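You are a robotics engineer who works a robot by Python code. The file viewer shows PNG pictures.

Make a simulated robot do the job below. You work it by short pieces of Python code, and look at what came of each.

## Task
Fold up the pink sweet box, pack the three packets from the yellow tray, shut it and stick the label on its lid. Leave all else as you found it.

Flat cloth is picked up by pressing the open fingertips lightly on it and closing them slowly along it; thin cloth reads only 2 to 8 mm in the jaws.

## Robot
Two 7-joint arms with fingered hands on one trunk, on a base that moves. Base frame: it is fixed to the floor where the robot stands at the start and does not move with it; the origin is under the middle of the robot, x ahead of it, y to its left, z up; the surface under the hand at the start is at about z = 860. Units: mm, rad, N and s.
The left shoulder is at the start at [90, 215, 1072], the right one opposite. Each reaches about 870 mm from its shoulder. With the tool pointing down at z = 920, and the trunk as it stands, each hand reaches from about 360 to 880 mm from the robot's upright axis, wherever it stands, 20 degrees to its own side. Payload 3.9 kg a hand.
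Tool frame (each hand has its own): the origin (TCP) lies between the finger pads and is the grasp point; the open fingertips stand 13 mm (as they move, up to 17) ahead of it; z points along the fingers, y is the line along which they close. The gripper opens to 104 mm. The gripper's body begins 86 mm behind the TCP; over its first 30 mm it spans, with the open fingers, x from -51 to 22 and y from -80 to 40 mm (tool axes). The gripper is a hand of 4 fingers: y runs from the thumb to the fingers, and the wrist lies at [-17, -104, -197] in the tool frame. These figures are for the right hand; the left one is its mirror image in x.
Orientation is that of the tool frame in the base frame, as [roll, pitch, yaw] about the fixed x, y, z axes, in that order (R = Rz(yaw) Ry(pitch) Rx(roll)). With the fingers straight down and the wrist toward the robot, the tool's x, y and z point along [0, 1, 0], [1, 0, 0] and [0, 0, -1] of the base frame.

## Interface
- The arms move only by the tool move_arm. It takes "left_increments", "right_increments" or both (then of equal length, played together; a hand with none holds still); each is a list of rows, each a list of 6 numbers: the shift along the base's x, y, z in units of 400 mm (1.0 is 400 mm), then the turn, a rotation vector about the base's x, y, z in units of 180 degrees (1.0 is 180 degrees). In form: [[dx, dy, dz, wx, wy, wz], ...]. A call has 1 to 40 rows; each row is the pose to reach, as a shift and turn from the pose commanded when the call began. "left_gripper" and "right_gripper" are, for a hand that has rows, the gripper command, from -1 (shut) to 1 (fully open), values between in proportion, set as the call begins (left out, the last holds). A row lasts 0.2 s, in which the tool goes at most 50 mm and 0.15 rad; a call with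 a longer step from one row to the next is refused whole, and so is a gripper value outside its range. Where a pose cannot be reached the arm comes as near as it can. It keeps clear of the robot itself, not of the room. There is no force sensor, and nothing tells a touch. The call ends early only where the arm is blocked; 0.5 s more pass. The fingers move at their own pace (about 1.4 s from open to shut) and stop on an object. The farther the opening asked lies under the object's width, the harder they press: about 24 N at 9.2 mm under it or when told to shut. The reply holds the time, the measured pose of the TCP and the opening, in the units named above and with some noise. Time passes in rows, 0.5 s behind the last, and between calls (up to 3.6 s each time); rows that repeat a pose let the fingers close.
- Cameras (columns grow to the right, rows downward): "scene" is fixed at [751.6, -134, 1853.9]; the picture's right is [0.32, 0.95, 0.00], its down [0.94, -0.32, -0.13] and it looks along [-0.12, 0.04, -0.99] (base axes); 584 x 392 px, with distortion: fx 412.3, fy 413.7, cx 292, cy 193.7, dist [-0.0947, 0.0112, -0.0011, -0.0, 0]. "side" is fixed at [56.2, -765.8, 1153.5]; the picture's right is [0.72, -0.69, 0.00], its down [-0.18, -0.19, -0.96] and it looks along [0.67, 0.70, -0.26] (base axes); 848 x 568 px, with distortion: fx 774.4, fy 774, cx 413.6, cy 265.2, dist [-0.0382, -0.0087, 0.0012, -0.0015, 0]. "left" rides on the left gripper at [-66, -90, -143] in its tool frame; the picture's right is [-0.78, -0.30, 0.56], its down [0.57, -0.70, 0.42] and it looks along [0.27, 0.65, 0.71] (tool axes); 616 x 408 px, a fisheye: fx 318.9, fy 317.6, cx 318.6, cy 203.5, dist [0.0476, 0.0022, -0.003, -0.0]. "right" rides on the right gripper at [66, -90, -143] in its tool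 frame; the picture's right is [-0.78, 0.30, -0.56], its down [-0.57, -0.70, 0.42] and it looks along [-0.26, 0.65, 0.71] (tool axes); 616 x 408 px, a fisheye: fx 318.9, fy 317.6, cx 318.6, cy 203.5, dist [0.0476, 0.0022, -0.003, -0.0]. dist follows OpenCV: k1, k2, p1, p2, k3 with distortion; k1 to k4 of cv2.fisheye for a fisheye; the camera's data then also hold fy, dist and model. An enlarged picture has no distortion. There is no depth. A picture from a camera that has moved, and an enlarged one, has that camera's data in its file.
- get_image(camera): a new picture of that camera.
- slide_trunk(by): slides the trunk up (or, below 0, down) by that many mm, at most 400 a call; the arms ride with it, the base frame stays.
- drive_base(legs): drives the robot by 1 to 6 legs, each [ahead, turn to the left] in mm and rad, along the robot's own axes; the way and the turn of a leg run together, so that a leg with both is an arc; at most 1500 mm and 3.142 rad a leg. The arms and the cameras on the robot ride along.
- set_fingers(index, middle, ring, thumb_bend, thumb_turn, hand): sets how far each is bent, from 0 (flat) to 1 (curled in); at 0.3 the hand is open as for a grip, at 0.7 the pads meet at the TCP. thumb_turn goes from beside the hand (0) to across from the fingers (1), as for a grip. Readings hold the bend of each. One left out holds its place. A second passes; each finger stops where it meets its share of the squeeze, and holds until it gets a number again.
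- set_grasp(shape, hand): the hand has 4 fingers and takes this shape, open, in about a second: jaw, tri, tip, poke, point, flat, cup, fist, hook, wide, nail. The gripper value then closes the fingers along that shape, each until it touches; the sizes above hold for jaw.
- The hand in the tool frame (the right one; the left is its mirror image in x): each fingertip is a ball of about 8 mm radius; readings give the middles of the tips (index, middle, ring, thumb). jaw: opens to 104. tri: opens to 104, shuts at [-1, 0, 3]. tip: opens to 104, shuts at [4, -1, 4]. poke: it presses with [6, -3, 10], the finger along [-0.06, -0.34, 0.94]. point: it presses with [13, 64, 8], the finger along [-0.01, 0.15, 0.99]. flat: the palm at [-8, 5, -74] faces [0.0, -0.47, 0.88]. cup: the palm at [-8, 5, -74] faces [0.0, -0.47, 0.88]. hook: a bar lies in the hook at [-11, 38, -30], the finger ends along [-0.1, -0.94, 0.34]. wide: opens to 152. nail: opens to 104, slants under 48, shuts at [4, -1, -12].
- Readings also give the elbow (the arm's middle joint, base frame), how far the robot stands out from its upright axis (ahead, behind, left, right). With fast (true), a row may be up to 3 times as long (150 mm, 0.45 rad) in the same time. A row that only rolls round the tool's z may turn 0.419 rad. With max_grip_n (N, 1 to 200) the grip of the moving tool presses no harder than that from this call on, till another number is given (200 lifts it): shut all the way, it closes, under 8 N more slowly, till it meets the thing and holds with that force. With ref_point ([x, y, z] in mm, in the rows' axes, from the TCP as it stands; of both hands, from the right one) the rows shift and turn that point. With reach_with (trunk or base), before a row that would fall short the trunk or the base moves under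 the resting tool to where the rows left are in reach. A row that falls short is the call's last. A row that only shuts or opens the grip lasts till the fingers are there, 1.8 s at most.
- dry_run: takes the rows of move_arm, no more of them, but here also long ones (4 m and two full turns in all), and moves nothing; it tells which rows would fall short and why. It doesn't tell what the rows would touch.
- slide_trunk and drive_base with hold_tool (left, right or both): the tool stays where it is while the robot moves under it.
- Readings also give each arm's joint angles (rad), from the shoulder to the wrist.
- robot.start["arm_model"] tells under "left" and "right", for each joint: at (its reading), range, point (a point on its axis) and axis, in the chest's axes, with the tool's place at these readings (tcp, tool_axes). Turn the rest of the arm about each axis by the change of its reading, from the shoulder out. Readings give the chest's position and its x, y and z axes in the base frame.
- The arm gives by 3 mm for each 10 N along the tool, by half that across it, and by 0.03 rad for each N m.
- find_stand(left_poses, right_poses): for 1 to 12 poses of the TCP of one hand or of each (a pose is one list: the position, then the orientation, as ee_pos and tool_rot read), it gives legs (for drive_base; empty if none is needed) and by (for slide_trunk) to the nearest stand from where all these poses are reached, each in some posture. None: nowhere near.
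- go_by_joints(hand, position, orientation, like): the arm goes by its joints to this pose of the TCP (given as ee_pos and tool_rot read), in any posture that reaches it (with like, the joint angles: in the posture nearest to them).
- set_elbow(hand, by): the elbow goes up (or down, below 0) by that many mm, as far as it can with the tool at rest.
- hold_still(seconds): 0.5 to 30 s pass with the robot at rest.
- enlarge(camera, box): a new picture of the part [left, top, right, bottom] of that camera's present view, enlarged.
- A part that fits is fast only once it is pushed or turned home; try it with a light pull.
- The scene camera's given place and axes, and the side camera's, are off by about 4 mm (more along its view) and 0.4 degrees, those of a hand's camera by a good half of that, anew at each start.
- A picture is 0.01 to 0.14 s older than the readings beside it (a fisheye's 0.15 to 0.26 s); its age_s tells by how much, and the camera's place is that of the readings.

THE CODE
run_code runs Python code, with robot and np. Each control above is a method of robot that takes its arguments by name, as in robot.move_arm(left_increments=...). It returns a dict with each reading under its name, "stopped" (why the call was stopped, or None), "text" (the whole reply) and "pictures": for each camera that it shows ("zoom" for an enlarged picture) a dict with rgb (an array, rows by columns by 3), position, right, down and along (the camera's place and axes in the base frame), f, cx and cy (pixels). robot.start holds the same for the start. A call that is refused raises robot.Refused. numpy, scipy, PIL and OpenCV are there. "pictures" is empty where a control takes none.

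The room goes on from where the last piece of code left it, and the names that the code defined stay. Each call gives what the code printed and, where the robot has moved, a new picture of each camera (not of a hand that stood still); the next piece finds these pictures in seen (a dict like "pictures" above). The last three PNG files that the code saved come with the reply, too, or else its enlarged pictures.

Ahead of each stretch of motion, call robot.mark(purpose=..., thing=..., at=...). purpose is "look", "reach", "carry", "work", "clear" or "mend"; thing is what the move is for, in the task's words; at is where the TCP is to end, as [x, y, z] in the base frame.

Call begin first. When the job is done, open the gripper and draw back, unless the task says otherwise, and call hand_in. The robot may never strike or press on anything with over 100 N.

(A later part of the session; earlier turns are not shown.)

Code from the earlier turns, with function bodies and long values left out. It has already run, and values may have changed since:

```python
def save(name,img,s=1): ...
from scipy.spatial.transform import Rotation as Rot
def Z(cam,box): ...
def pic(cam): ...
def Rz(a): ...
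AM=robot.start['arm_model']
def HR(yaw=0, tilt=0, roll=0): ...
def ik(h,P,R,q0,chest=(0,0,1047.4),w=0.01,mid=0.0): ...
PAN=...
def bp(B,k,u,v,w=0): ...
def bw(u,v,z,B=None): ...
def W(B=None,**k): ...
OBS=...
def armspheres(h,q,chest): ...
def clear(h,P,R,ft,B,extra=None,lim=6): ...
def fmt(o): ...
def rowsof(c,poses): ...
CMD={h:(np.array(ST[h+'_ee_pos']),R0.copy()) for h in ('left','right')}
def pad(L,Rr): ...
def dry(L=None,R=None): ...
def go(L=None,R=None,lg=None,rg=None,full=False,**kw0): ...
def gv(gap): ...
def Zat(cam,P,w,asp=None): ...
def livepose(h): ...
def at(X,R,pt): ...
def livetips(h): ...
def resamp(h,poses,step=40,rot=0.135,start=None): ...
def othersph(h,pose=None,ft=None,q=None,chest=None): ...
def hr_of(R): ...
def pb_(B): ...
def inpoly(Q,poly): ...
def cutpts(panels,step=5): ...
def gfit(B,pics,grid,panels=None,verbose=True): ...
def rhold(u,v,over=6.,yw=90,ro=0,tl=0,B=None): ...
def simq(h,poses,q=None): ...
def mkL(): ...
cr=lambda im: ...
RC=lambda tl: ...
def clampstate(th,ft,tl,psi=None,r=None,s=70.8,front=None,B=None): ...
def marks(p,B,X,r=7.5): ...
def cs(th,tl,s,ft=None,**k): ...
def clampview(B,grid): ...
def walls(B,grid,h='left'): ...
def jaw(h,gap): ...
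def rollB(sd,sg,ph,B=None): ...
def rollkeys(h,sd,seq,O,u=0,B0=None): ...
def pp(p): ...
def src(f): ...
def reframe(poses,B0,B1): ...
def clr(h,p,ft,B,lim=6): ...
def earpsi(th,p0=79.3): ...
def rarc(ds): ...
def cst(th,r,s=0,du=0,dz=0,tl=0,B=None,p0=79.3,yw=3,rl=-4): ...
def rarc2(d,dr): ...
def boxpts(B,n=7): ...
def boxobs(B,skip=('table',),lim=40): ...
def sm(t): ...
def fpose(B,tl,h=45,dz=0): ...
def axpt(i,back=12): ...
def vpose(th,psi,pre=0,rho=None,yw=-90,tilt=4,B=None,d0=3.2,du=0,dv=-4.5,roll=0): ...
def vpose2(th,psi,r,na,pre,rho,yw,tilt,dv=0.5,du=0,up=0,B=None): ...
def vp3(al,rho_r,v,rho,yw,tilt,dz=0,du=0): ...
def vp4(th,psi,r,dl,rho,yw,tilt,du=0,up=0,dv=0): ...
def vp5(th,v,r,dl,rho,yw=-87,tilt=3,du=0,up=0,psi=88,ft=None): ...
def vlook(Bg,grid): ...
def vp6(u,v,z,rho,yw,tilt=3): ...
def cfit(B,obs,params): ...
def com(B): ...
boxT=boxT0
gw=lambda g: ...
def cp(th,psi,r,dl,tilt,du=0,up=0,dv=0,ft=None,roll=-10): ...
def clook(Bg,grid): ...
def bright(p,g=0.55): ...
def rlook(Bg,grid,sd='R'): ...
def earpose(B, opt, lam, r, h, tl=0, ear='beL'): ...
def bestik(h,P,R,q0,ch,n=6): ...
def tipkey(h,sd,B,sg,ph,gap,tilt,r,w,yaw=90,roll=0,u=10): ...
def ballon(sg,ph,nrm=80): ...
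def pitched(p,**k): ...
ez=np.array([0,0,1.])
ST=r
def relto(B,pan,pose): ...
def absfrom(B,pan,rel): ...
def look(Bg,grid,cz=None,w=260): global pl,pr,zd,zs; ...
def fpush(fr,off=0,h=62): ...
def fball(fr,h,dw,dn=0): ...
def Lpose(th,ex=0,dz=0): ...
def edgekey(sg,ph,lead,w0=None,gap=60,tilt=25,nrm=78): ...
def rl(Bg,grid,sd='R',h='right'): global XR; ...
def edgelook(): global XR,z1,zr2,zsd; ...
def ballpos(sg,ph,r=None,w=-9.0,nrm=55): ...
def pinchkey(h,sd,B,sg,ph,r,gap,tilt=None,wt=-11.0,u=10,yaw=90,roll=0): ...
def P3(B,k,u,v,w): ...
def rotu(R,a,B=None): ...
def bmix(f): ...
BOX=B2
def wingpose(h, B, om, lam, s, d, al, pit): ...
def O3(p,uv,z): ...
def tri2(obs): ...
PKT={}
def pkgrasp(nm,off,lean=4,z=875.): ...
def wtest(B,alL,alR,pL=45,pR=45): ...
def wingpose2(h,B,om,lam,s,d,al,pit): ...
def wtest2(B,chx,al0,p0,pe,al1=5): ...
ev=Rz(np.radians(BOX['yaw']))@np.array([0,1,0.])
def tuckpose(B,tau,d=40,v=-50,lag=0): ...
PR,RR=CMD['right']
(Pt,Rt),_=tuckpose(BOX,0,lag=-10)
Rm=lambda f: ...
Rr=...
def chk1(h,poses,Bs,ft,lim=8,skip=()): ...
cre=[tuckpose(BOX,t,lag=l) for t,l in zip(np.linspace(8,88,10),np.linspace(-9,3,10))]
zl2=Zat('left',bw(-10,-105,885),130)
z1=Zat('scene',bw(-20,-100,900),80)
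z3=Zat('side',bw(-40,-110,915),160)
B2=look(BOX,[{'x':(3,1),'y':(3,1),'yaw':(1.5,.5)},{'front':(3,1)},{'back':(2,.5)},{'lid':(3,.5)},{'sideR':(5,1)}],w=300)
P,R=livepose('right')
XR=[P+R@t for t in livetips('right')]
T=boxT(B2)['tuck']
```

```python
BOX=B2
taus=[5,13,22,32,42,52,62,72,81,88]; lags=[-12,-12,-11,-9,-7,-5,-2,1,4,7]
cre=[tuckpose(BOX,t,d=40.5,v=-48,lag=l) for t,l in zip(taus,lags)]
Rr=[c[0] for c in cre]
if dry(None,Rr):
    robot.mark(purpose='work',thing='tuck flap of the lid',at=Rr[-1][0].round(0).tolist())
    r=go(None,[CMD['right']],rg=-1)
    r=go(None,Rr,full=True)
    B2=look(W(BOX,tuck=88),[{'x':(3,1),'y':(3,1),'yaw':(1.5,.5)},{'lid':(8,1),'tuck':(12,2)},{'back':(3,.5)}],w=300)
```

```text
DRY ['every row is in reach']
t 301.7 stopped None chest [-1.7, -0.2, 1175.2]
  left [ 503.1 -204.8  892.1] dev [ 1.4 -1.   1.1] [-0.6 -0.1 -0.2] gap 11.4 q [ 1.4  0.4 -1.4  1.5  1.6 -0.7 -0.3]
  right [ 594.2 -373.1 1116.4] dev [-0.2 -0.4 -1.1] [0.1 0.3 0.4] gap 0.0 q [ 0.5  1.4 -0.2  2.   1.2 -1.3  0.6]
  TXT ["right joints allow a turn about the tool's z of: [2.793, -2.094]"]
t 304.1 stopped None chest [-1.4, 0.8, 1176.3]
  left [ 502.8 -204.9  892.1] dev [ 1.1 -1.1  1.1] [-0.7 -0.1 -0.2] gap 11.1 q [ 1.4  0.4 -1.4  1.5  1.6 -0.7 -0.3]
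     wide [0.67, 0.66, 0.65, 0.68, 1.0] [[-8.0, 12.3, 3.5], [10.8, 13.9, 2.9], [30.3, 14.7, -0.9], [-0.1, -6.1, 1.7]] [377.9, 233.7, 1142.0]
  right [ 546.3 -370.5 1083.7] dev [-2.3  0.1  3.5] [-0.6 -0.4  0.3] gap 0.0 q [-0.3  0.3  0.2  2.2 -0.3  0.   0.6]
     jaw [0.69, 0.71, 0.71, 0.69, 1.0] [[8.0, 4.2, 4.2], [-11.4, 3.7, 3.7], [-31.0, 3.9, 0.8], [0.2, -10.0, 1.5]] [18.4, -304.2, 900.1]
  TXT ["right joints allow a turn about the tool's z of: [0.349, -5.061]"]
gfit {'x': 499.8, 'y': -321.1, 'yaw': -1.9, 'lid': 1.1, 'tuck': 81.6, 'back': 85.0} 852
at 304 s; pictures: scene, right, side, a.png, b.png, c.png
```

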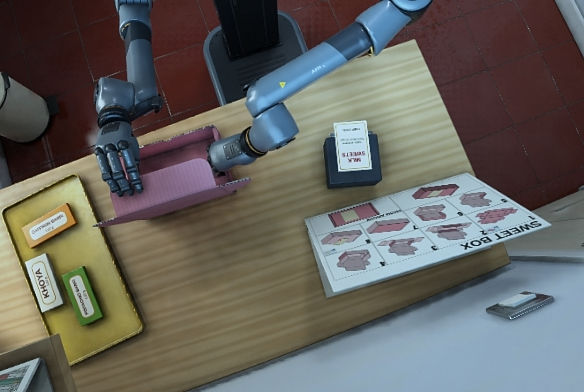

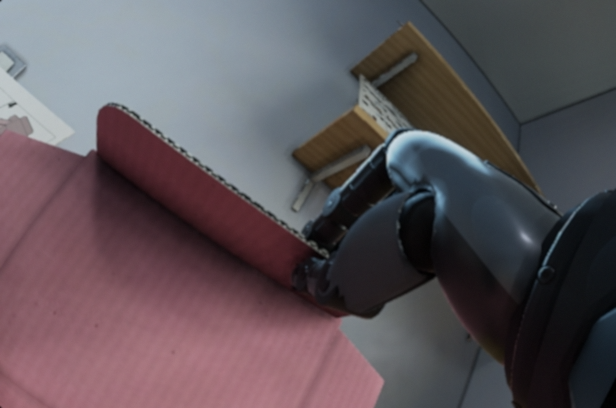

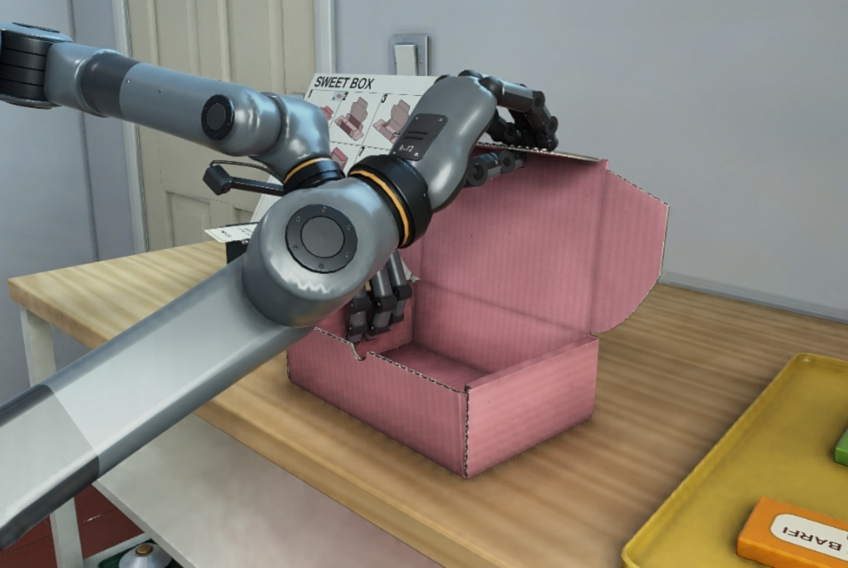

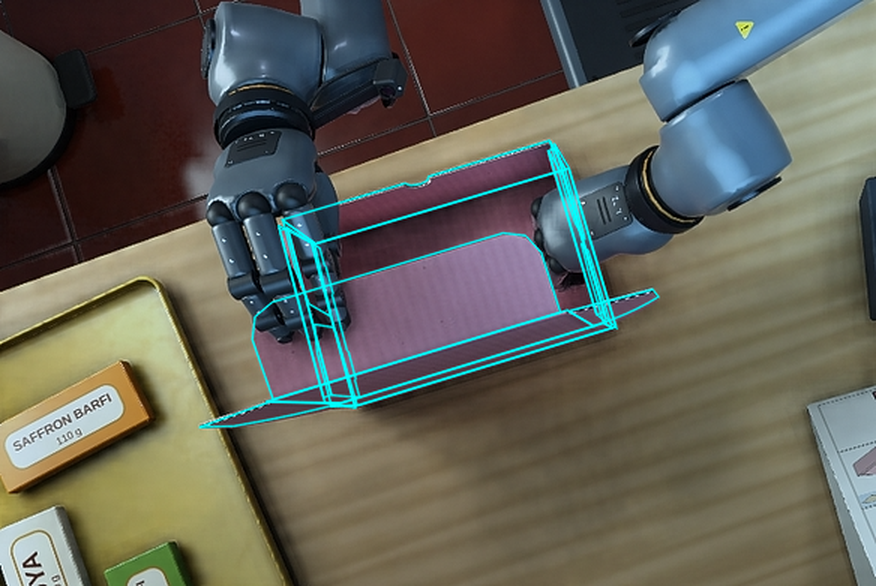

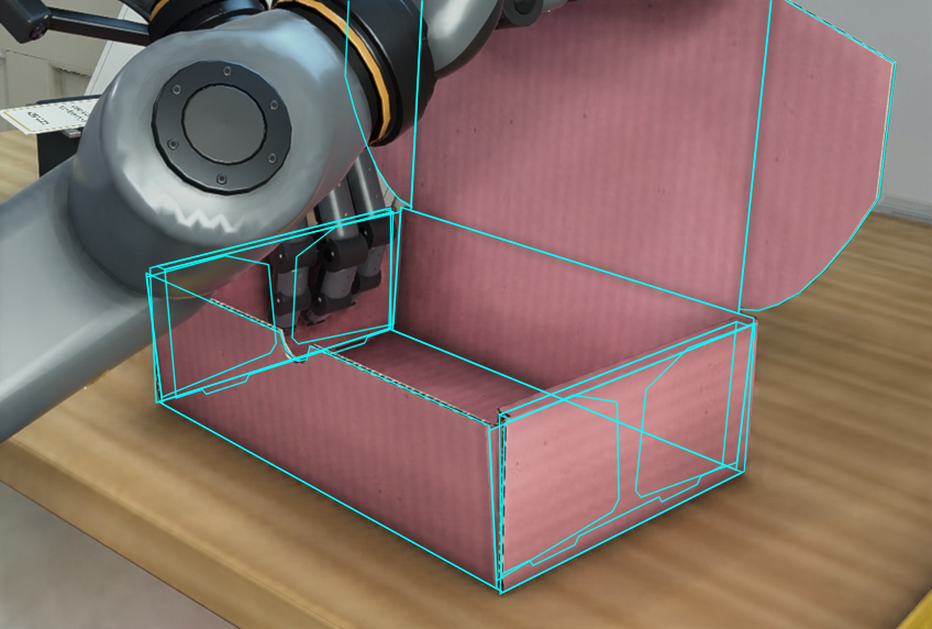

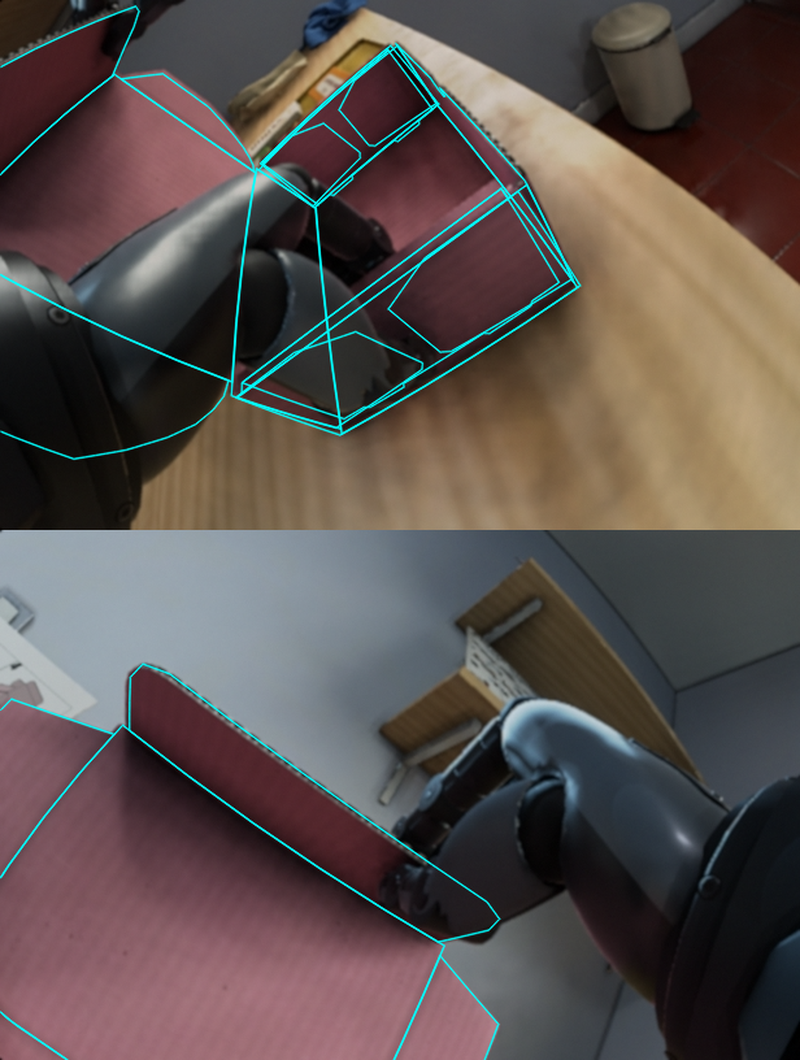

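```python
import inspect
BOX=dict(B2)
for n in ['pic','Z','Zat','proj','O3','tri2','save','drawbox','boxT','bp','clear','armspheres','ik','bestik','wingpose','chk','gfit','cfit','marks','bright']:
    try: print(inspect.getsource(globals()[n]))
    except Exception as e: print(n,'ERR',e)
print(PAN); print(OBS)
ps=pic('scene'); pd=pic('side'); pl=pic('left'); pr=pic('right')
save('a.png',ps['rgb'],2); save('b.png',pd['rgb'],1.4); save('c.png',np.vstack([pl['rgb'],pr['rgb']]),1.3)
```

```text
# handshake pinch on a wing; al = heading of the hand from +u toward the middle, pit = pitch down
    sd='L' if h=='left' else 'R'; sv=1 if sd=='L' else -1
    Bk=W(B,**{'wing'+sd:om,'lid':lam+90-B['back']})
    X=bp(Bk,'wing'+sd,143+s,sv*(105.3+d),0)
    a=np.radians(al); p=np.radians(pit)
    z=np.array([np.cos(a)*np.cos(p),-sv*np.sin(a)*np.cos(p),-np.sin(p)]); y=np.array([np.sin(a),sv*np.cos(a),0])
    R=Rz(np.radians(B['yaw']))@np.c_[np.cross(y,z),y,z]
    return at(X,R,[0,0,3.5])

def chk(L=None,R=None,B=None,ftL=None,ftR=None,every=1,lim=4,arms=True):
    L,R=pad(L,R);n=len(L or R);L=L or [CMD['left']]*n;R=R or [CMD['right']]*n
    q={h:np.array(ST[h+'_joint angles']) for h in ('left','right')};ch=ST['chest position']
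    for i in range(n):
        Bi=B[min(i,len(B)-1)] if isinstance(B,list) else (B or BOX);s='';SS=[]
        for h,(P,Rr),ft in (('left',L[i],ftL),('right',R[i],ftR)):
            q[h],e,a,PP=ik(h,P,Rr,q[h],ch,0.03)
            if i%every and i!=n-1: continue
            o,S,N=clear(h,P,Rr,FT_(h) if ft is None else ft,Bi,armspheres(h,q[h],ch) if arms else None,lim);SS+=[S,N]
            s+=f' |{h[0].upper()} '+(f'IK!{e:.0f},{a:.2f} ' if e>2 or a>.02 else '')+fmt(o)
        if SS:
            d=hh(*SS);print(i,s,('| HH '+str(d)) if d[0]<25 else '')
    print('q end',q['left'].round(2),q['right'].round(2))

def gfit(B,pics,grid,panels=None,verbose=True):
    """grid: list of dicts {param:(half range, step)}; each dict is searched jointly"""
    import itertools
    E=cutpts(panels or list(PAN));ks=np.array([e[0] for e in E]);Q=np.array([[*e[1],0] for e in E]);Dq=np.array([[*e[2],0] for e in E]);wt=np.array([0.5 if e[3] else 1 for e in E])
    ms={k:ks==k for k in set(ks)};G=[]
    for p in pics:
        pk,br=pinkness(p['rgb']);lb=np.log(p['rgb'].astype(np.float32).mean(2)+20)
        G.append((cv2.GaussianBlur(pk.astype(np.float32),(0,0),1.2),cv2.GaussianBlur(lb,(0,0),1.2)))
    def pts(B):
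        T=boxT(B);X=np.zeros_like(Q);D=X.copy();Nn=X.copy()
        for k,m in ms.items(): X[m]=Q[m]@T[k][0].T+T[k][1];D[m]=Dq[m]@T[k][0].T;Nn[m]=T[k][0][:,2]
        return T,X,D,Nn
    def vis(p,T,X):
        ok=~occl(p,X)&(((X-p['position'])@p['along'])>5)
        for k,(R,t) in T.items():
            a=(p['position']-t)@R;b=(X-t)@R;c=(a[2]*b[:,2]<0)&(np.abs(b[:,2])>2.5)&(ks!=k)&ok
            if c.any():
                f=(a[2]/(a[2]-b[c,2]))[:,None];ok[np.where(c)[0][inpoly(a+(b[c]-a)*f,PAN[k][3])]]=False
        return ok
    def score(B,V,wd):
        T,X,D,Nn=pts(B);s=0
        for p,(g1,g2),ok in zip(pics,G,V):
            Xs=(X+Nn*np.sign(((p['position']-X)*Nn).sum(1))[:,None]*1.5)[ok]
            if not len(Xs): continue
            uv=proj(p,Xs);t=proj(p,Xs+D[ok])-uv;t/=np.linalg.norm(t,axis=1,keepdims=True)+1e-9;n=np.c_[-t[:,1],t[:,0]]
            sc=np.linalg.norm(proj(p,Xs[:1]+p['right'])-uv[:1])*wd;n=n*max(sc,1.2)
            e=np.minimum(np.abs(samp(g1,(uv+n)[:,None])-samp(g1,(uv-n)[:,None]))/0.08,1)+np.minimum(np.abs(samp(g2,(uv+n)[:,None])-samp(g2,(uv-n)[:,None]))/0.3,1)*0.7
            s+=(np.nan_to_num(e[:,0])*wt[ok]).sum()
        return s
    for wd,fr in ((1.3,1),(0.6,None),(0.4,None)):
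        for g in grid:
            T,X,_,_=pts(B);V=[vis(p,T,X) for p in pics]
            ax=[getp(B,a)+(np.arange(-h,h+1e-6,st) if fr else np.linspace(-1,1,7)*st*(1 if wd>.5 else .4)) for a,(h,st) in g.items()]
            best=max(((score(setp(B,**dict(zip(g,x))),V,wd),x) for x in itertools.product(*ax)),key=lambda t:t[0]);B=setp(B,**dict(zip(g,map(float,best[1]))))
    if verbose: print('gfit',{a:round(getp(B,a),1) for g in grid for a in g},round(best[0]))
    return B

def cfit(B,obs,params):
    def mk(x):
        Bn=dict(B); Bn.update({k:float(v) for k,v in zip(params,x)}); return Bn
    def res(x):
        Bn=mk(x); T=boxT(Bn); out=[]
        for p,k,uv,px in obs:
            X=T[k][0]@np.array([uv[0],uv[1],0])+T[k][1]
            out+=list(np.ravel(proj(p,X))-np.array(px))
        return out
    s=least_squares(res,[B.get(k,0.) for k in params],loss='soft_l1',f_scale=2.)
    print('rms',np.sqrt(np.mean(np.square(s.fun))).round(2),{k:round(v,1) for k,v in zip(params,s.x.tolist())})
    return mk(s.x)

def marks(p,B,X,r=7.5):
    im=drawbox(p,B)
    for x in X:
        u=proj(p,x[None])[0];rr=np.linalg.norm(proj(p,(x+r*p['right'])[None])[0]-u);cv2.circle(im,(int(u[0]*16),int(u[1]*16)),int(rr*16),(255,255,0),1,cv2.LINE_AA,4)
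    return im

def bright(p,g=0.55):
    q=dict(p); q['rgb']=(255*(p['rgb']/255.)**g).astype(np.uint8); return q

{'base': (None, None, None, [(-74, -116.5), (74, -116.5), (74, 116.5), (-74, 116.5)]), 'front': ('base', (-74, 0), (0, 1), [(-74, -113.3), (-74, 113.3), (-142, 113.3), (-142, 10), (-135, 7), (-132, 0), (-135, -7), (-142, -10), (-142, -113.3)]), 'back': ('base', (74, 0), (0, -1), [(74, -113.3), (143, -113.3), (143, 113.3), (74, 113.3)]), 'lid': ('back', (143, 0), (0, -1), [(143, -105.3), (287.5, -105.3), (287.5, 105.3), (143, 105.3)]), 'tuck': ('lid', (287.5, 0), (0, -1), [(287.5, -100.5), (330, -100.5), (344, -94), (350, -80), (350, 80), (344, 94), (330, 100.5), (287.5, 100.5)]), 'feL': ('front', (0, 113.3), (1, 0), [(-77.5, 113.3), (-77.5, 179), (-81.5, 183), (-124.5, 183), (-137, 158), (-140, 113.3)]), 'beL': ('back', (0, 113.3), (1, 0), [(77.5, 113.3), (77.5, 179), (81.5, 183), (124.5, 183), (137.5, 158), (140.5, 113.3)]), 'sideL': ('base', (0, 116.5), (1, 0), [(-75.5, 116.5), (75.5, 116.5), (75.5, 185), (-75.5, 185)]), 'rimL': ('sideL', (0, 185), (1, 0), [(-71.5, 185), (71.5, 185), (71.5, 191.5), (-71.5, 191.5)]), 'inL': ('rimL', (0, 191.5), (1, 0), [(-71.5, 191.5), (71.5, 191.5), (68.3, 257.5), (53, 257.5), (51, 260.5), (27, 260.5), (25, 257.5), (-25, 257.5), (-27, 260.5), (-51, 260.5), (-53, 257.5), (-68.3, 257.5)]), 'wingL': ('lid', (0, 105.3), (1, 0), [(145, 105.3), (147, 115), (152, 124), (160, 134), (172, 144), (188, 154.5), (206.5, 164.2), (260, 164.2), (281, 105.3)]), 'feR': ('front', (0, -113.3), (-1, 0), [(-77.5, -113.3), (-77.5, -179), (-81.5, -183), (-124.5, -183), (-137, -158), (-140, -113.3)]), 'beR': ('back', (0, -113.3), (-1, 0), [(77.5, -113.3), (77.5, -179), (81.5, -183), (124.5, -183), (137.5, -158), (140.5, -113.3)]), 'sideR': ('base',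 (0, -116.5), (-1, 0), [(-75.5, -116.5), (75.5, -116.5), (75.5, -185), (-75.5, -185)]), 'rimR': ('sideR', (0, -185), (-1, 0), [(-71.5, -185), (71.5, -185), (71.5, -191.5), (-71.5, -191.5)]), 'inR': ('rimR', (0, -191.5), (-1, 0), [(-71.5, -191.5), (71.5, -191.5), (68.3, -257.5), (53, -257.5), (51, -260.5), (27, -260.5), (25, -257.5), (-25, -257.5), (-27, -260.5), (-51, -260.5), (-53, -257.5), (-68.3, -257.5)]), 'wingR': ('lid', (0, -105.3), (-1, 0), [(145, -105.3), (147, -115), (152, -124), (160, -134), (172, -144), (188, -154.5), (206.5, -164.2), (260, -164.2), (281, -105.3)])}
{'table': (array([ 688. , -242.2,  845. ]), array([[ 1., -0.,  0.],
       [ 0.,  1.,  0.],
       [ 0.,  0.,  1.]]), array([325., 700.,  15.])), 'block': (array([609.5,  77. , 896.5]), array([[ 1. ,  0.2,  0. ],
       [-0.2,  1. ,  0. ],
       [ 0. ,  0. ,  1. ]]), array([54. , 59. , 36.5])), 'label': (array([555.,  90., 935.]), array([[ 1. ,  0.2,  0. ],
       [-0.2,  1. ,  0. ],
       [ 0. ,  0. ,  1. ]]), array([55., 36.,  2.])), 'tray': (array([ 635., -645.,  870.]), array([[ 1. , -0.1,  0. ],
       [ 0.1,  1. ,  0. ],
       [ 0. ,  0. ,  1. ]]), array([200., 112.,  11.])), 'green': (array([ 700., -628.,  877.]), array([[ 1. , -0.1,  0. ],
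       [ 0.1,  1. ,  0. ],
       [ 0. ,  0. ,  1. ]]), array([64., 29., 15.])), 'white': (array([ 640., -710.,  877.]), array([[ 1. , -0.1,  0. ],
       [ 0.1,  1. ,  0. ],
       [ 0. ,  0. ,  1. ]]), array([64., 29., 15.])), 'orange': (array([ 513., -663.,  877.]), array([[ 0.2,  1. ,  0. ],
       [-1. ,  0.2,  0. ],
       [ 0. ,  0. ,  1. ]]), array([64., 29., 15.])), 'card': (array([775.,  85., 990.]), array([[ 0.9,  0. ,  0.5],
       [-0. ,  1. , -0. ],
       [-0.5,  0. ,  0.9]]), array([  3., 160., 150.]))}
at 304 s; pictures: a.png, b.png, c.png
```

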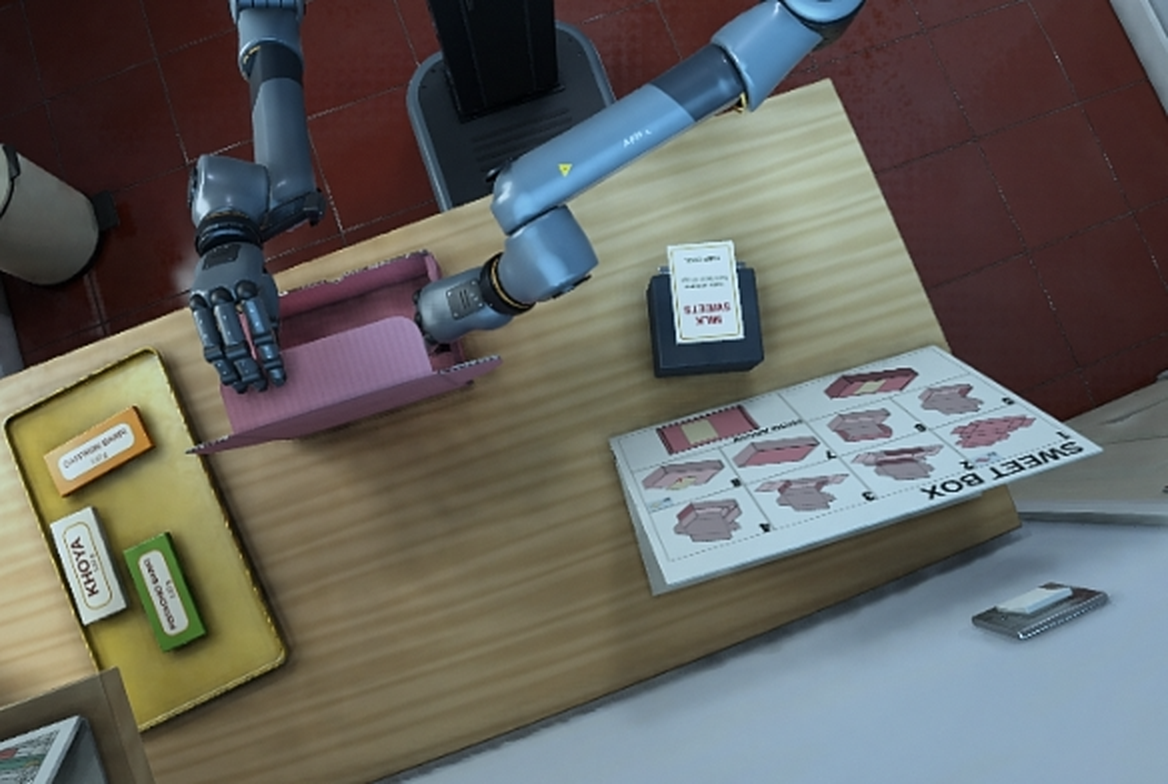

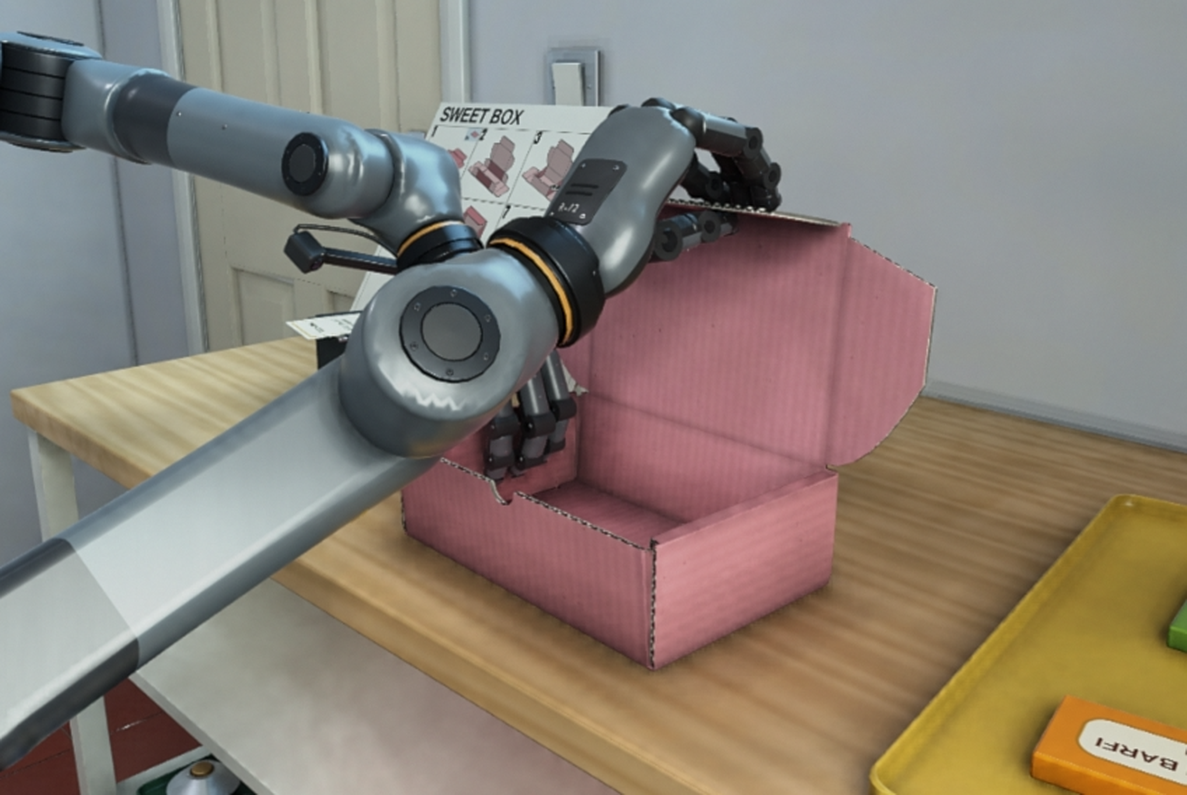

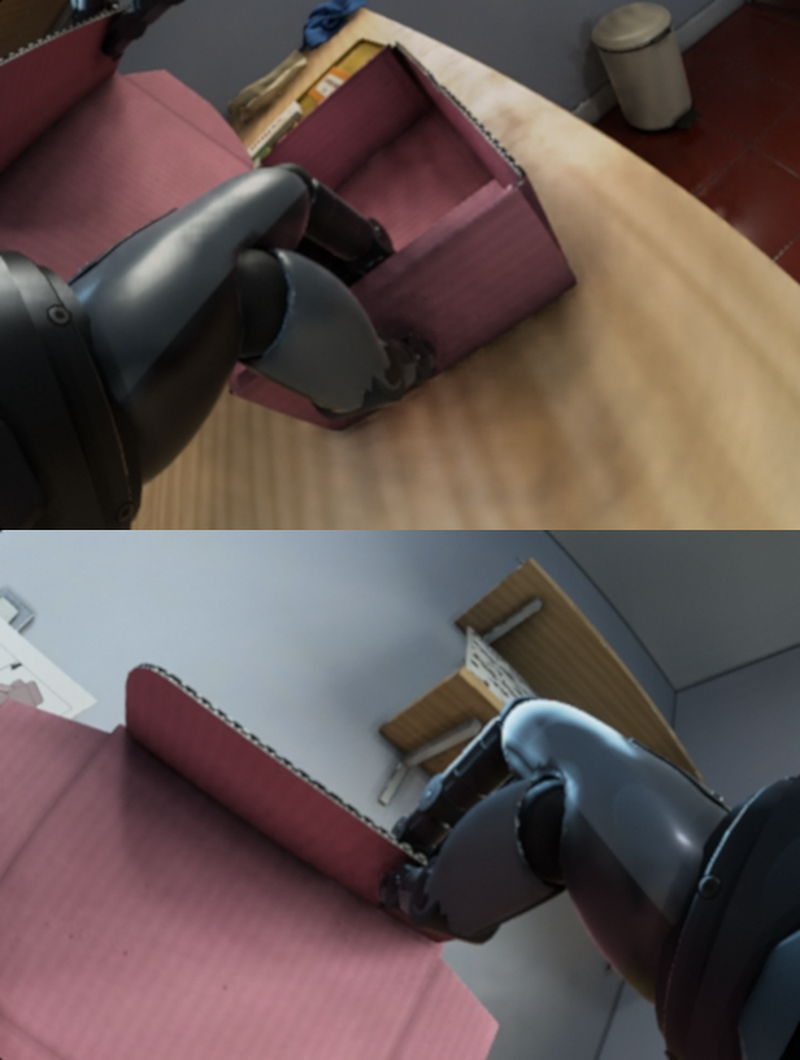

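```python
z=Z('scene',[300,165,560,305])
save('a.png',z['rgb'][::-1,::-1].copy(),1.8)
```

```text
at 304 s; pictures: a.png
```

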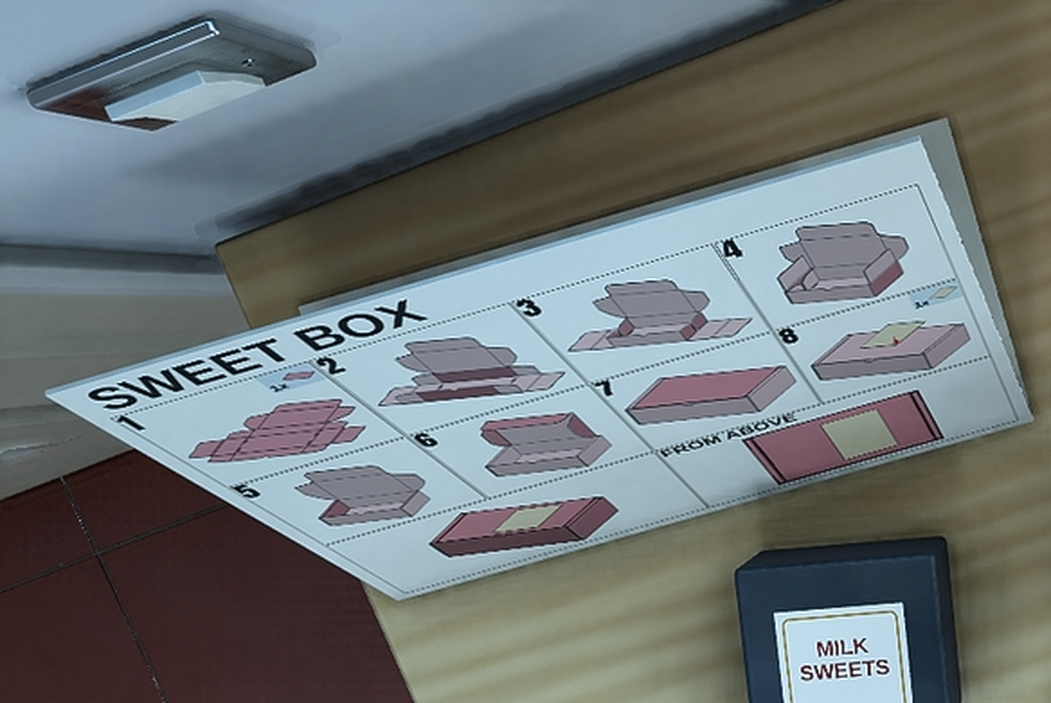

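```python
print(ST['chest position'], ST['robot x, y, heading'] if 'robot x, y, heading' in ST else [k for k in ST if 'robot' in k])
for nm in ('green','white','orange'):
    c,a=PKT[nm]; OBS[nm]=(np.array([c[0],c[1],869.3]),Rz(np.radians(a)),np.array([64,28,6.3]))
print(PKT)
q0=np.array([1.2,.5,1.2,1.2,-1.4,-.6,.3])
for bx in (0,50):
  for cz in (1176,1120):
    out=[]
    for nm,off in (('green',-12),('white',-12),('orange',10)):
        P,R=pkgrasp(nm,off,4)
        q,e,a,PP=bestik('right',P,R,q0,(bx,0,cz))
        out.append((nm,round(e),round(a,2),q.round(1).tolist()))
    print(bx,cz,out)
print(AM['right']['range'])
z=Zat('scene',[620,-670,875],150); save('a.png',z['rgb'],1.6)
z2=Zat('side',[620,-670,875],400); save('b.png',z2['rgb'],1.2)
```

```text
[-1.4, 0.8, 1176.3] [1.3, 0.2, -0.002]
{'white': (array([ 638.6, -718.3,  876. ]), np.float64(4.385377652590129)), 'green': (array([ 698.1, -635.6,  876. ]), np.float64(5.4885431885681335)), 'orange': (array([ 510.7, -669.3,  876. ]), np.float64(99.29490765826439))}
0 1176 [('green', 6, np.float64(0.01), [1.2, 0.8, -1.8, 0.4, 1.5, -1.0, 1.5]), ('white', 4, np.float64(0.01), [1.1, 1.0, -1.7, 0.4, 1.5, -0.9, 1.4]), ('orange', 0, np.float64(0.0), [1.2, 0.7, 1.8, 0.8, -0.6, -1.5, -1.4])]
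0 1120 [('green', 1, np.float64(0.0), [1.2, 0.8, -1.3, 0.3, 1.1, -1.1, 1.4]), ('white', 1, np.float64(0.0), [1.1, 0.9, -0.9, 0.3, 0.8, -1.1, 1.2]), ('orange', 0, np.float64(0.0), [1.3, 0.7, 1.8, 0.8, -0.7, -1.6, -1.4])]
50 1176 [('green', 0, np.float64(0.0), [1.1, 0.4, 1.4, 0.6, -1.4, -1.0, 1.0]), ('white', 0, np.float64(0.0), [1.1, 0.5, 1.5, 0.5, -1.3, -1.0, 0.8]), ('orange', 0, np.float64(0.0), [1.1, 0.6, 1.8, 1.0, -0.5, -1.7, -1.5])]
50 1120 [('green', 0, np.float64(0.0), [1.2, 0.3, 1.4, 0.7, -1.4, -1.1, 0.9]), ('white', 0, np.float64(0.0), [1.2, 0.5, 1.4, 0.6, -1.3, -1.0, 0.7]), ('orange', 0, np.float64(0.0), [1.2, 0.6, 1.7, 1.1, -0.6, -1.7, -1.5])]
[[-1.15192, 2.96706], [-0.40143, 2.56563], [-2.56563, 2.56563], [0.03491, 2.51327], [-2.86234, 2.86234], [-2.00713, 2.00713], [-3.00197, 3.00197]]
at 304 s; pictures: a.png, b.png
```

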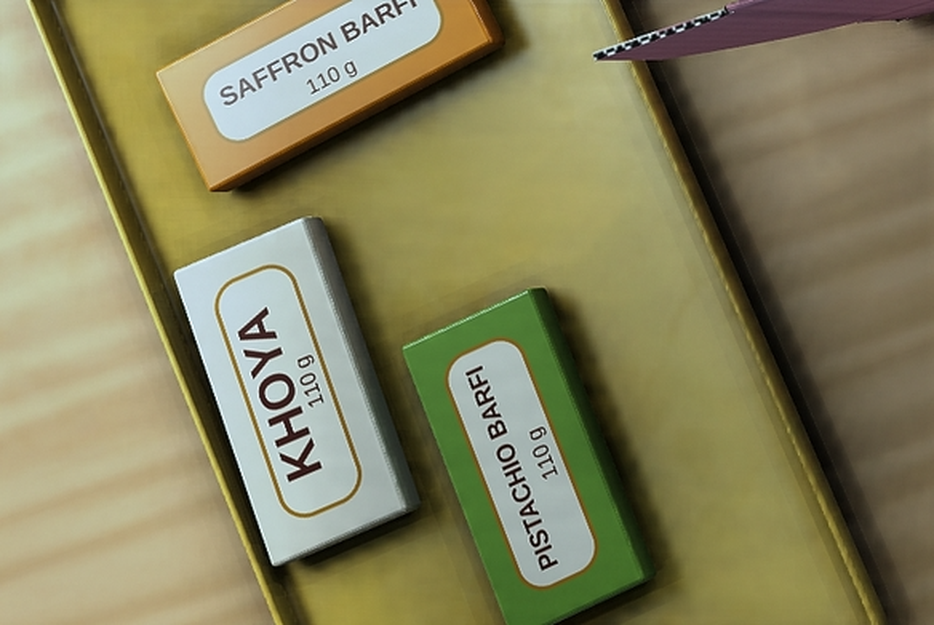

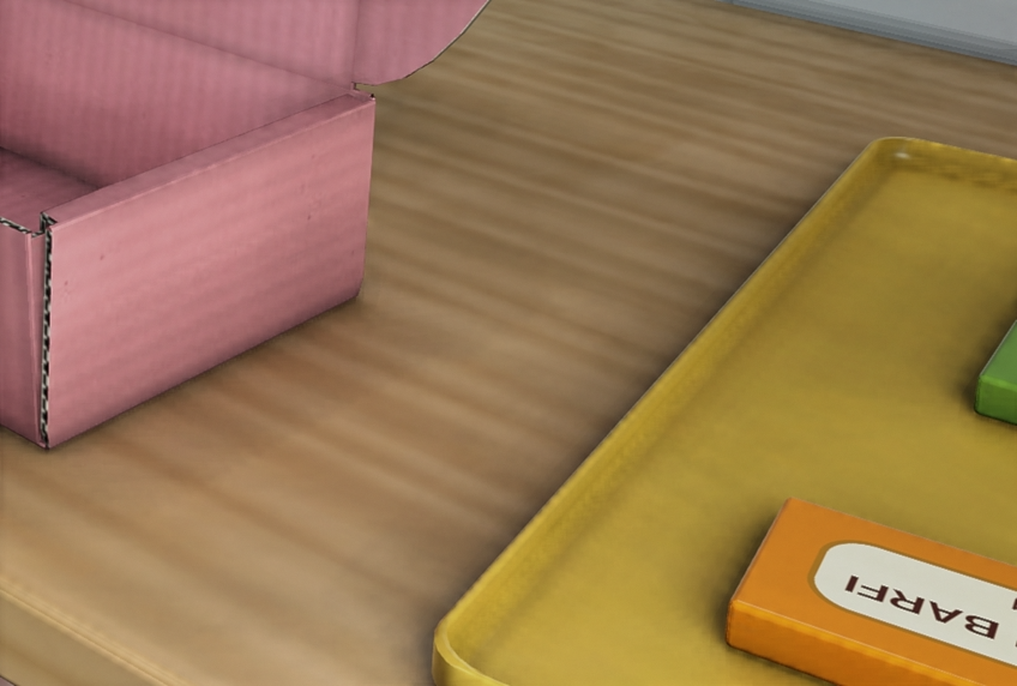

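```python
BT=W(BOX,x=490.,y=-180.,yaw=-10.,tuck=42.)
def widetips(h,gap):
    # rough tips of the wide hand
    f=(gap-104)/48; t=jaw(h,104).copy(); t[:3,1]=gap/2+8; t[3,1]=-gap/2-8; t[:,2]-=16*(0.5*f+0.5*f*f); return t
def pklen(nm,roll=-4,z=872.,side=4):
    c,a=PKT[nm]; n=np.array([-np.sin(np.radians(a)),np.cos(np.radians(a)),0]); P=c+n*side; P[2]=z
    return P,HR(a,0,roll)
for bx,cz in ((50,1176),(50,1130),(70,1176),(70,1130)):
    ch=(bx,0,cz)
    for roll in (0,-4,-8):
        P,R=pklen('white',roll)
        q,e,a,PP=bestik('right',P,R,np.array([1.2,.8,1.2,.6,-.5,-1.4,-1.]),ch)
        s=f'{bx} {cz} {roll} pick e{e:.0f} {q.round(1)}'
        for z in (872,950):
            P2=bw(-5,0,z,BT); R2=HR(BT['yaw']+90,0,roll)
            q2,e2,a2,PP=bestik('right',P2,R2,np.array([1.,.5,1.2,1.4,-1.2,-1.2,-2.]),ch)
            o,S,N=clear('right',P2,R2,widetips('right',140),BT,armspheres('right',q2,ch),12)
            s+=f'\n     place z{z} e{e2:.0f} {q2.round(1)} {fmt(o)}'
        print(s)
```

```text
50 1176 0 pick e14 [ 0.9  1.1 -0.4  0.4  1.5 -1.  -0.9]
     place z872 e0 [ 0.1  0.1  0.   2.2  0.9 -2.  -0.9] middletip/base:9 indextip/base:9 thumbtip/base:10 ringtip/base:12 middletip/table:12
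     place z950 e1 [ 2.3 -0.4  2.5  2.  -1.3 -1.7 -2.4] wrist/tuck:-2 arm/tuck:7
50 1176 -4 pick e7 [ 0.9  1.1 -0.4  0.4  1.5 -1.  -0.9]
     place z872 e0 [ 0.1  0.1  0.   2.2  0.8 -2.  -1. ] indextip/base:8 middletip/base:10 thumbtip/base:10 indextip/table:11
     place z950 e5 [ 2.3 -0.4  2.5  2.  -1.3 -1.7 -2.5] arm/tuck:8 wrist/tuck:10
50 1176 -8 pick e0 [ 0.9  1.   0.2  0.3  0.9 -1.  -1. ]
     place z872 e0 [ 0.  -0.   0.   2.3  0.7 -2.  -1.1] indextip/base:8 thumbtip/base:10 middletip/base:10 indextip/table:11
     place z950 e0 [ 0.2  0.3  0.   2.4  1.  -2.  -0.7] 
50 1130 0 pick e10 [ 0.9  1.1 -0.4  0.4  1.5 -1.1 -0.9]
     place z872 e0 [ 0.2  0.3  0.   2.3  1.1 -2.  -0.7] middletip/base:9 indextip/base:9 thumbtip/base:10 ringtip/base:12 middletip/table:12
     place z950 e0 [ 2.4 -0.4  2.5  2.  -1.4 -1.8 -2.4] wrist/tuck:-2 arm/tuck:8
50 1130 -4 pick e2 [ 0.9  1.1 -0.4  0.4  1.5 -1.1 -0.9]
     place z872 e8 [ 2.2 -0.4  2.5  2.  -1.2 -1.7 -2.5] arm/tuck:-25 arm/lid:-1 arm/wingR:6 indextip/base:8 middletip/base:10 thumbtip/base:10 indextip/table:11
     place z950 e0 [ 2.4 -0.4  2.5  2.  -1.4 -1.7 -2.4] wrist/tuck:10 arm/tuck:11
50 1130 -8 pick e0 [ 1.1  1.   1.   0.1  0.  -1.1 -1.1]
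     place z872 e0 [ 0.1  0.2  0.   2.4  0.9 -2.  -0.9] indextip/base:8 thumbtip/base:10 middletip/base:10 indextip/table:11
     place z950 e3 [ 2.4 -0.4  2.5  2.1 -1.3 -1.7 -2.5] 
70 1176 0 pick e6 [ 0.8  1.1 -0.3  0.4  1.5 -1.1 -0.9]
     place z872 e0 [-0.9  2.5  0.3  2.1  0.4  0.4  0.9] middletip/base:9 indextip/base:9 thumbtip/base:10 ringtip/base:12 middletip/table:12
     place z950 e0 [ 0.2  0.4  0.1  2.4  1.2 -2.  -0.6] wrist/tuck:-2
70 1176 -4 pick e0 [ 0.9  1.   0.3  0.3  0.8 -1.1 -1. ]
     place z872 e16 [ 2.1 -0.4  2.5  2.  -1.2 -1.7 -2.6] arm/tuck:-30 arm/lid:-11 arm/wingR:-8 indextip/base:8 middletip/base:10 thumbtip/base:10 indextip/table:11
     place z950 e0 [ 0.1  0.3  0.1  2.4  1.1 -2.  -0.7] wrist/tuck:10
70 1176 -8 pick e0 [ 1.   0.8  1.4  0.4 -0.3 -1.2 -1.2]
     place z872 e0 [-0.  -0.   0.   2.3  0.7 -2.  -1.1] indextip/base:8 thumbtip/base:10 middletip/base:10 indextip/table:11
     place z950 e0 [ 0.1  0.3  0.   2.5  1.  -2.  -0.7] 
70 1130 0 pick e2 [ 0.9  1.1 -0.2  0.4  1.4 -1.2 -0.9]
     place z872 e0 [ 0.2  1.  -0.2  2.  -1.6  1.4  2.2] arm/wingR:-5 middletip/base:9 indextip/base:9 thumbtip/base:10 arm/lid:12 ringtip/base:12 middletip/table:12
     place z950 e0 [ 0.3  0.5  0.1  2.4  1.4 -2.  -0.5] wrist/tuck:-2
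70 1130 -4 pick e0 [ 1.1  0.9  1.3  0.2 -0.2 -1.2 -1.1]
     place z872 e0 [ 0.1  0.2  0.   2.4  1.  -2.  -0.8] indextip/base:8 middletip/base:10 thumbtip/base:10 indextip/table:11
     place z950 e0 [ 0.2  0.5  0.1  2.4  1.3 -2.  -0.5] wrist/tuck:10
70 1130 -8 pick e0 [ 1.1  0.8  1.4  0.5 -0.3 -1.3 -1.2]
     place z872 e0 [ 0.   0.2  0.   2.4  0.9 -2.  -0.9] indextip/base:8 thumbtip/base:10 middletip/base:10 indextip/table:11
     place z950 e0 [ 0.2  0.4  0.1  2.5  1.2 -2.  -0.6]
at 304 s; pictures: none, as the robot has not moved
```

```python
P0,Rr0=CMD['right']
Po,Ro=pkgrasp('orange',10,4)
print(Po,hr_of(Ro), hr_of(Rr0))
sh=np.array([-50,0,0.])
# withdraw
K=[(P0+Rr0@[0,0,-30]+[0,0,0],Rr0),(P0+[-75,-25,-5],HR(0,62,0)),(np.array([465,-520,1040.]),HR(5,25,2)),(Po+sh+[0,0,90],Ro)]
Rp=resamp('right',K)
print(len(Rp)); dry(R=Rp)
chk1('right',Rp,W(BOX,tuck=60),jaw('right',50),lim=10)
K2=K+[(Po+sh,Ro),(Po+sh+[0,0,90],Ro),(bw(6,0,970,BT)+sh,HR(-10,0,4)),(bw(6,0,876,BT)+sh,HR(-10,0,4))]
Rp2=resamp('right',K2); print(len(Rp2)); dry(R=Rp2)
for pos in ((490,-180),(510,-190),(520,-200)):
  for z in (876,970):
    Bq=W(BT,x=pos[0],y=pos[1])
    q,e,a,PP=bestik('right',bw(6,0,z,Bq),HR(-10,0,4),np.array([.5,.8,1.,2.,-1.2,-1.7,-.5]),(50,0,1176))
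    o,S,N=clear('right',bw(6,0,z,Bq),HR(-10,0,4),jaw('right',76),Bq,armspheres('right',q,(50,0,1176)),12)
    print(pos,z,round(e),q.round(1),fmt(o))
```

```text
[ 509.1 -659.4  875. ] [ 9. -0.  4.] [-2. 76.  0.]
12
DRY ['every row is in reach']
0 [ 514. -372. 1086.]  indextip/tuck:2 middletip/tuck:2 ringtip/tuck:5 index/tuck:7 middle/tuck:8 
1 [ 490. -386. 1080.]   
2 [ 473. -404. 1073.]   
3 [ 471. -428. 1066.]   
4 [ 470. -452. 1059.]   
5 [ 468. -476. 1052.]   
6 [ 466. -500. 1046.]   
7 [ 465. -526. 1037.]   
8 [ 463. -560. 1019.]   
9 [ 462. -593. 1001.]   
10 [ 461. -626.  983.]   
11 [ 459. -659.  965.]   
q [-0.3  1.6  0.3  1.3  2.  -1.  -0.6]
31
DRY ['right hand would fall short: row 27, 28, 29 (row 27: joint 1, 4 at its end (1 is at the shoulder); short by 20.0 mm and 0.017 rad; another posture of the arm reaches the last pose; with reach_with the robot looks for a place from which the rows are in reach)']
(490, -180) 876 0 [-0.2 -0.4 -0.3  2.3 -0.5 -1.5  0.1] middletip/base:1 ringtip/base:2 thumbtip/base:2 indextip/base:2 middletip/table:4 ringtip/table:5 thumbtip/table:5 middle/back:5 indextip/table:5 middle/base:6 ring/base:7 index/base:8 thumb/base:8 middle/table:9 ring/back:9 ring/table:10 index/back:10 index/table:11 thumb/table:11
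(490, -180) 970 0 [ 0.1 -0.4 -0.2  2.4 -0.5 -1.8  0.1] 
(510, -190) 876 0 [-0.1 -0.4 -0.2  2.3 -0.4 -1.5  0.1] middletip/base:1 ringtip/base:2 thumbtip/base:2 indextip/base:2 middletip/table:4 ringtip/table:5 thumbtip/table:5 middle/back:5 indextip/table:5 middle/base:6 ring/base:7 index/base:8 thumb/base:8 middle/table:9 ring/back:9 ring/table:10 index/back:10 index/table:11 thumb/table:11
(510, -190) 970 0 [ 0.2 -0.4 -0.1  2.3 -0.5 -1.8  0. ] 
(520, -200) 876 0 [-0.1 -0.4 -0.1  2.2 -0.4 -1.5  0. ] middletip/base:1 ringtip/base:2 thumbtip/base:2 indextip/base:2 middletip/table:4 ringtip/table:5 thumbtip/table:5 middle/back:5 indextip/table:5 middle/base:6 ring/base:7 index/base:8 thumb/base:8 middle/table:9 ring/back:9 ring/table:10 index/back:10 index/table:11 thumb/table:11
(520, -200) 970 0 [ 0.2 -0.4 -0.1  2.3 -0.5 -1.8  0. ]
at 304 s; pictures: scene, side
```

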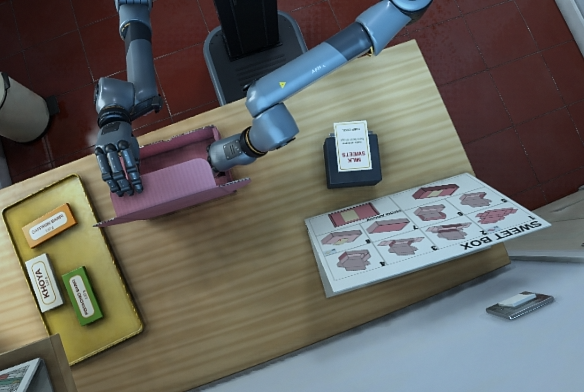

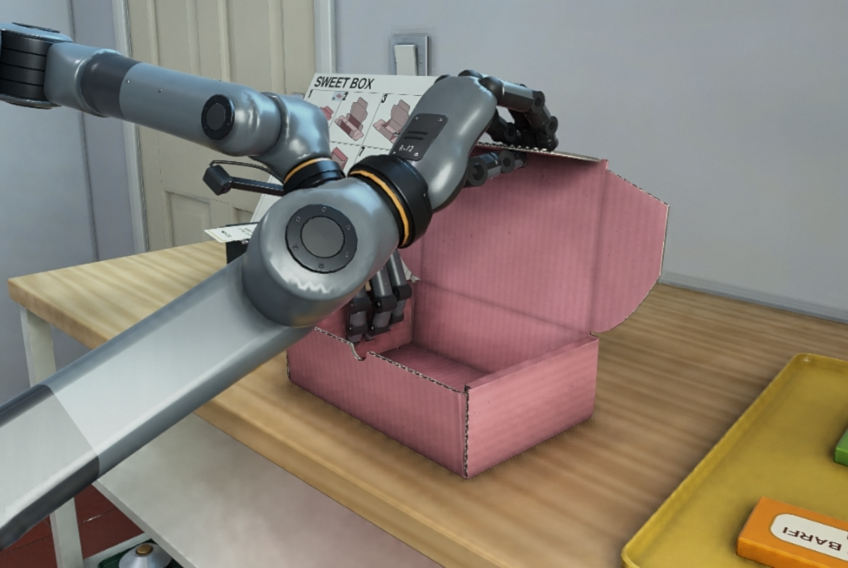

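```python
def drys(L=None,R=None):
    L,R=pad(L,R);kw={}
    k=max(1,int(np.ceil(len(L or R)/40)))
    if L: kw['left_increments']=rowsof(CMD['left'],L[::-1][::k][::-1])
    if R: kw['right_increments']=rowsof(CMD['right'],R[::-1][::k][::-1])
    t=robot.dry_run(**kw)['text'];return [l[:150] for l in t.split('\n') if 'fingertips' not in l]
for bx in (30,50):
  sh=np.array([-bx,0,0.])
  for pos in ((500,-321,-2),(520,-280,-5),(530,-220,-10),(550,-190,-10)):
    Bq=W(BT,x=pos[0],y=pos[1],yaw=pos[2])
    K=[(P0+Rr0@[0,0,-30],Rr0),(P0+[-75,-25,-5],HR(0,62,0)),(np.array([465,-520,1040.]),HR(5,25,2)),(Po+sh+[0,0,90],Ro),(Po+sh,Ro),(Po+sh+[0,0,90],Ro),(bw(0,0,965,Bq)+sh,HR(pos[2],0,4)),(bw(0,0,876,Bq)+sh,HR(pos[2],0,4))]
    print(bx,pos,drys(R=resamp('right',K)))
  Pg,Rg=pkgrasp('green',-5,4)
  K=[(P0+Rr0@[0,0,-30],Rr0),(P0+[-75,-25,-5],HR(0,62,0)),(np.array([465,-520,1040.]),HR(5,25,2)),(Pg+sh+[0,0,60],Rg),(Pg+sh,Rg)]
  print(bx,'green',drys(R=resamp('right',K)))
```

```text
30 (500, -321, -2) ['every row is in reach']
30 (520, -280, -5) ['every row is in reach']
30 (530, -220, -10) ['every row is in reach']
30 (550, -190, -10) ['right hand would fall short: row 29, 30 (row 29: the arm would meet the other arm; short by 39.0 mm and 0.0 rad; another posture of the arm reaches th']
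30 green ['every row is in reach']
50 (500, -321, -2) ['every row is in reach']
50 (520, -280, -5) ['every row is in reach']
50 (530, -220, -10) ['every row is in reach']
50 (550, -190, -10) ['every row is in reach']
50 green ['every row is in reach']
at 304 s; pictures: scene, side
```

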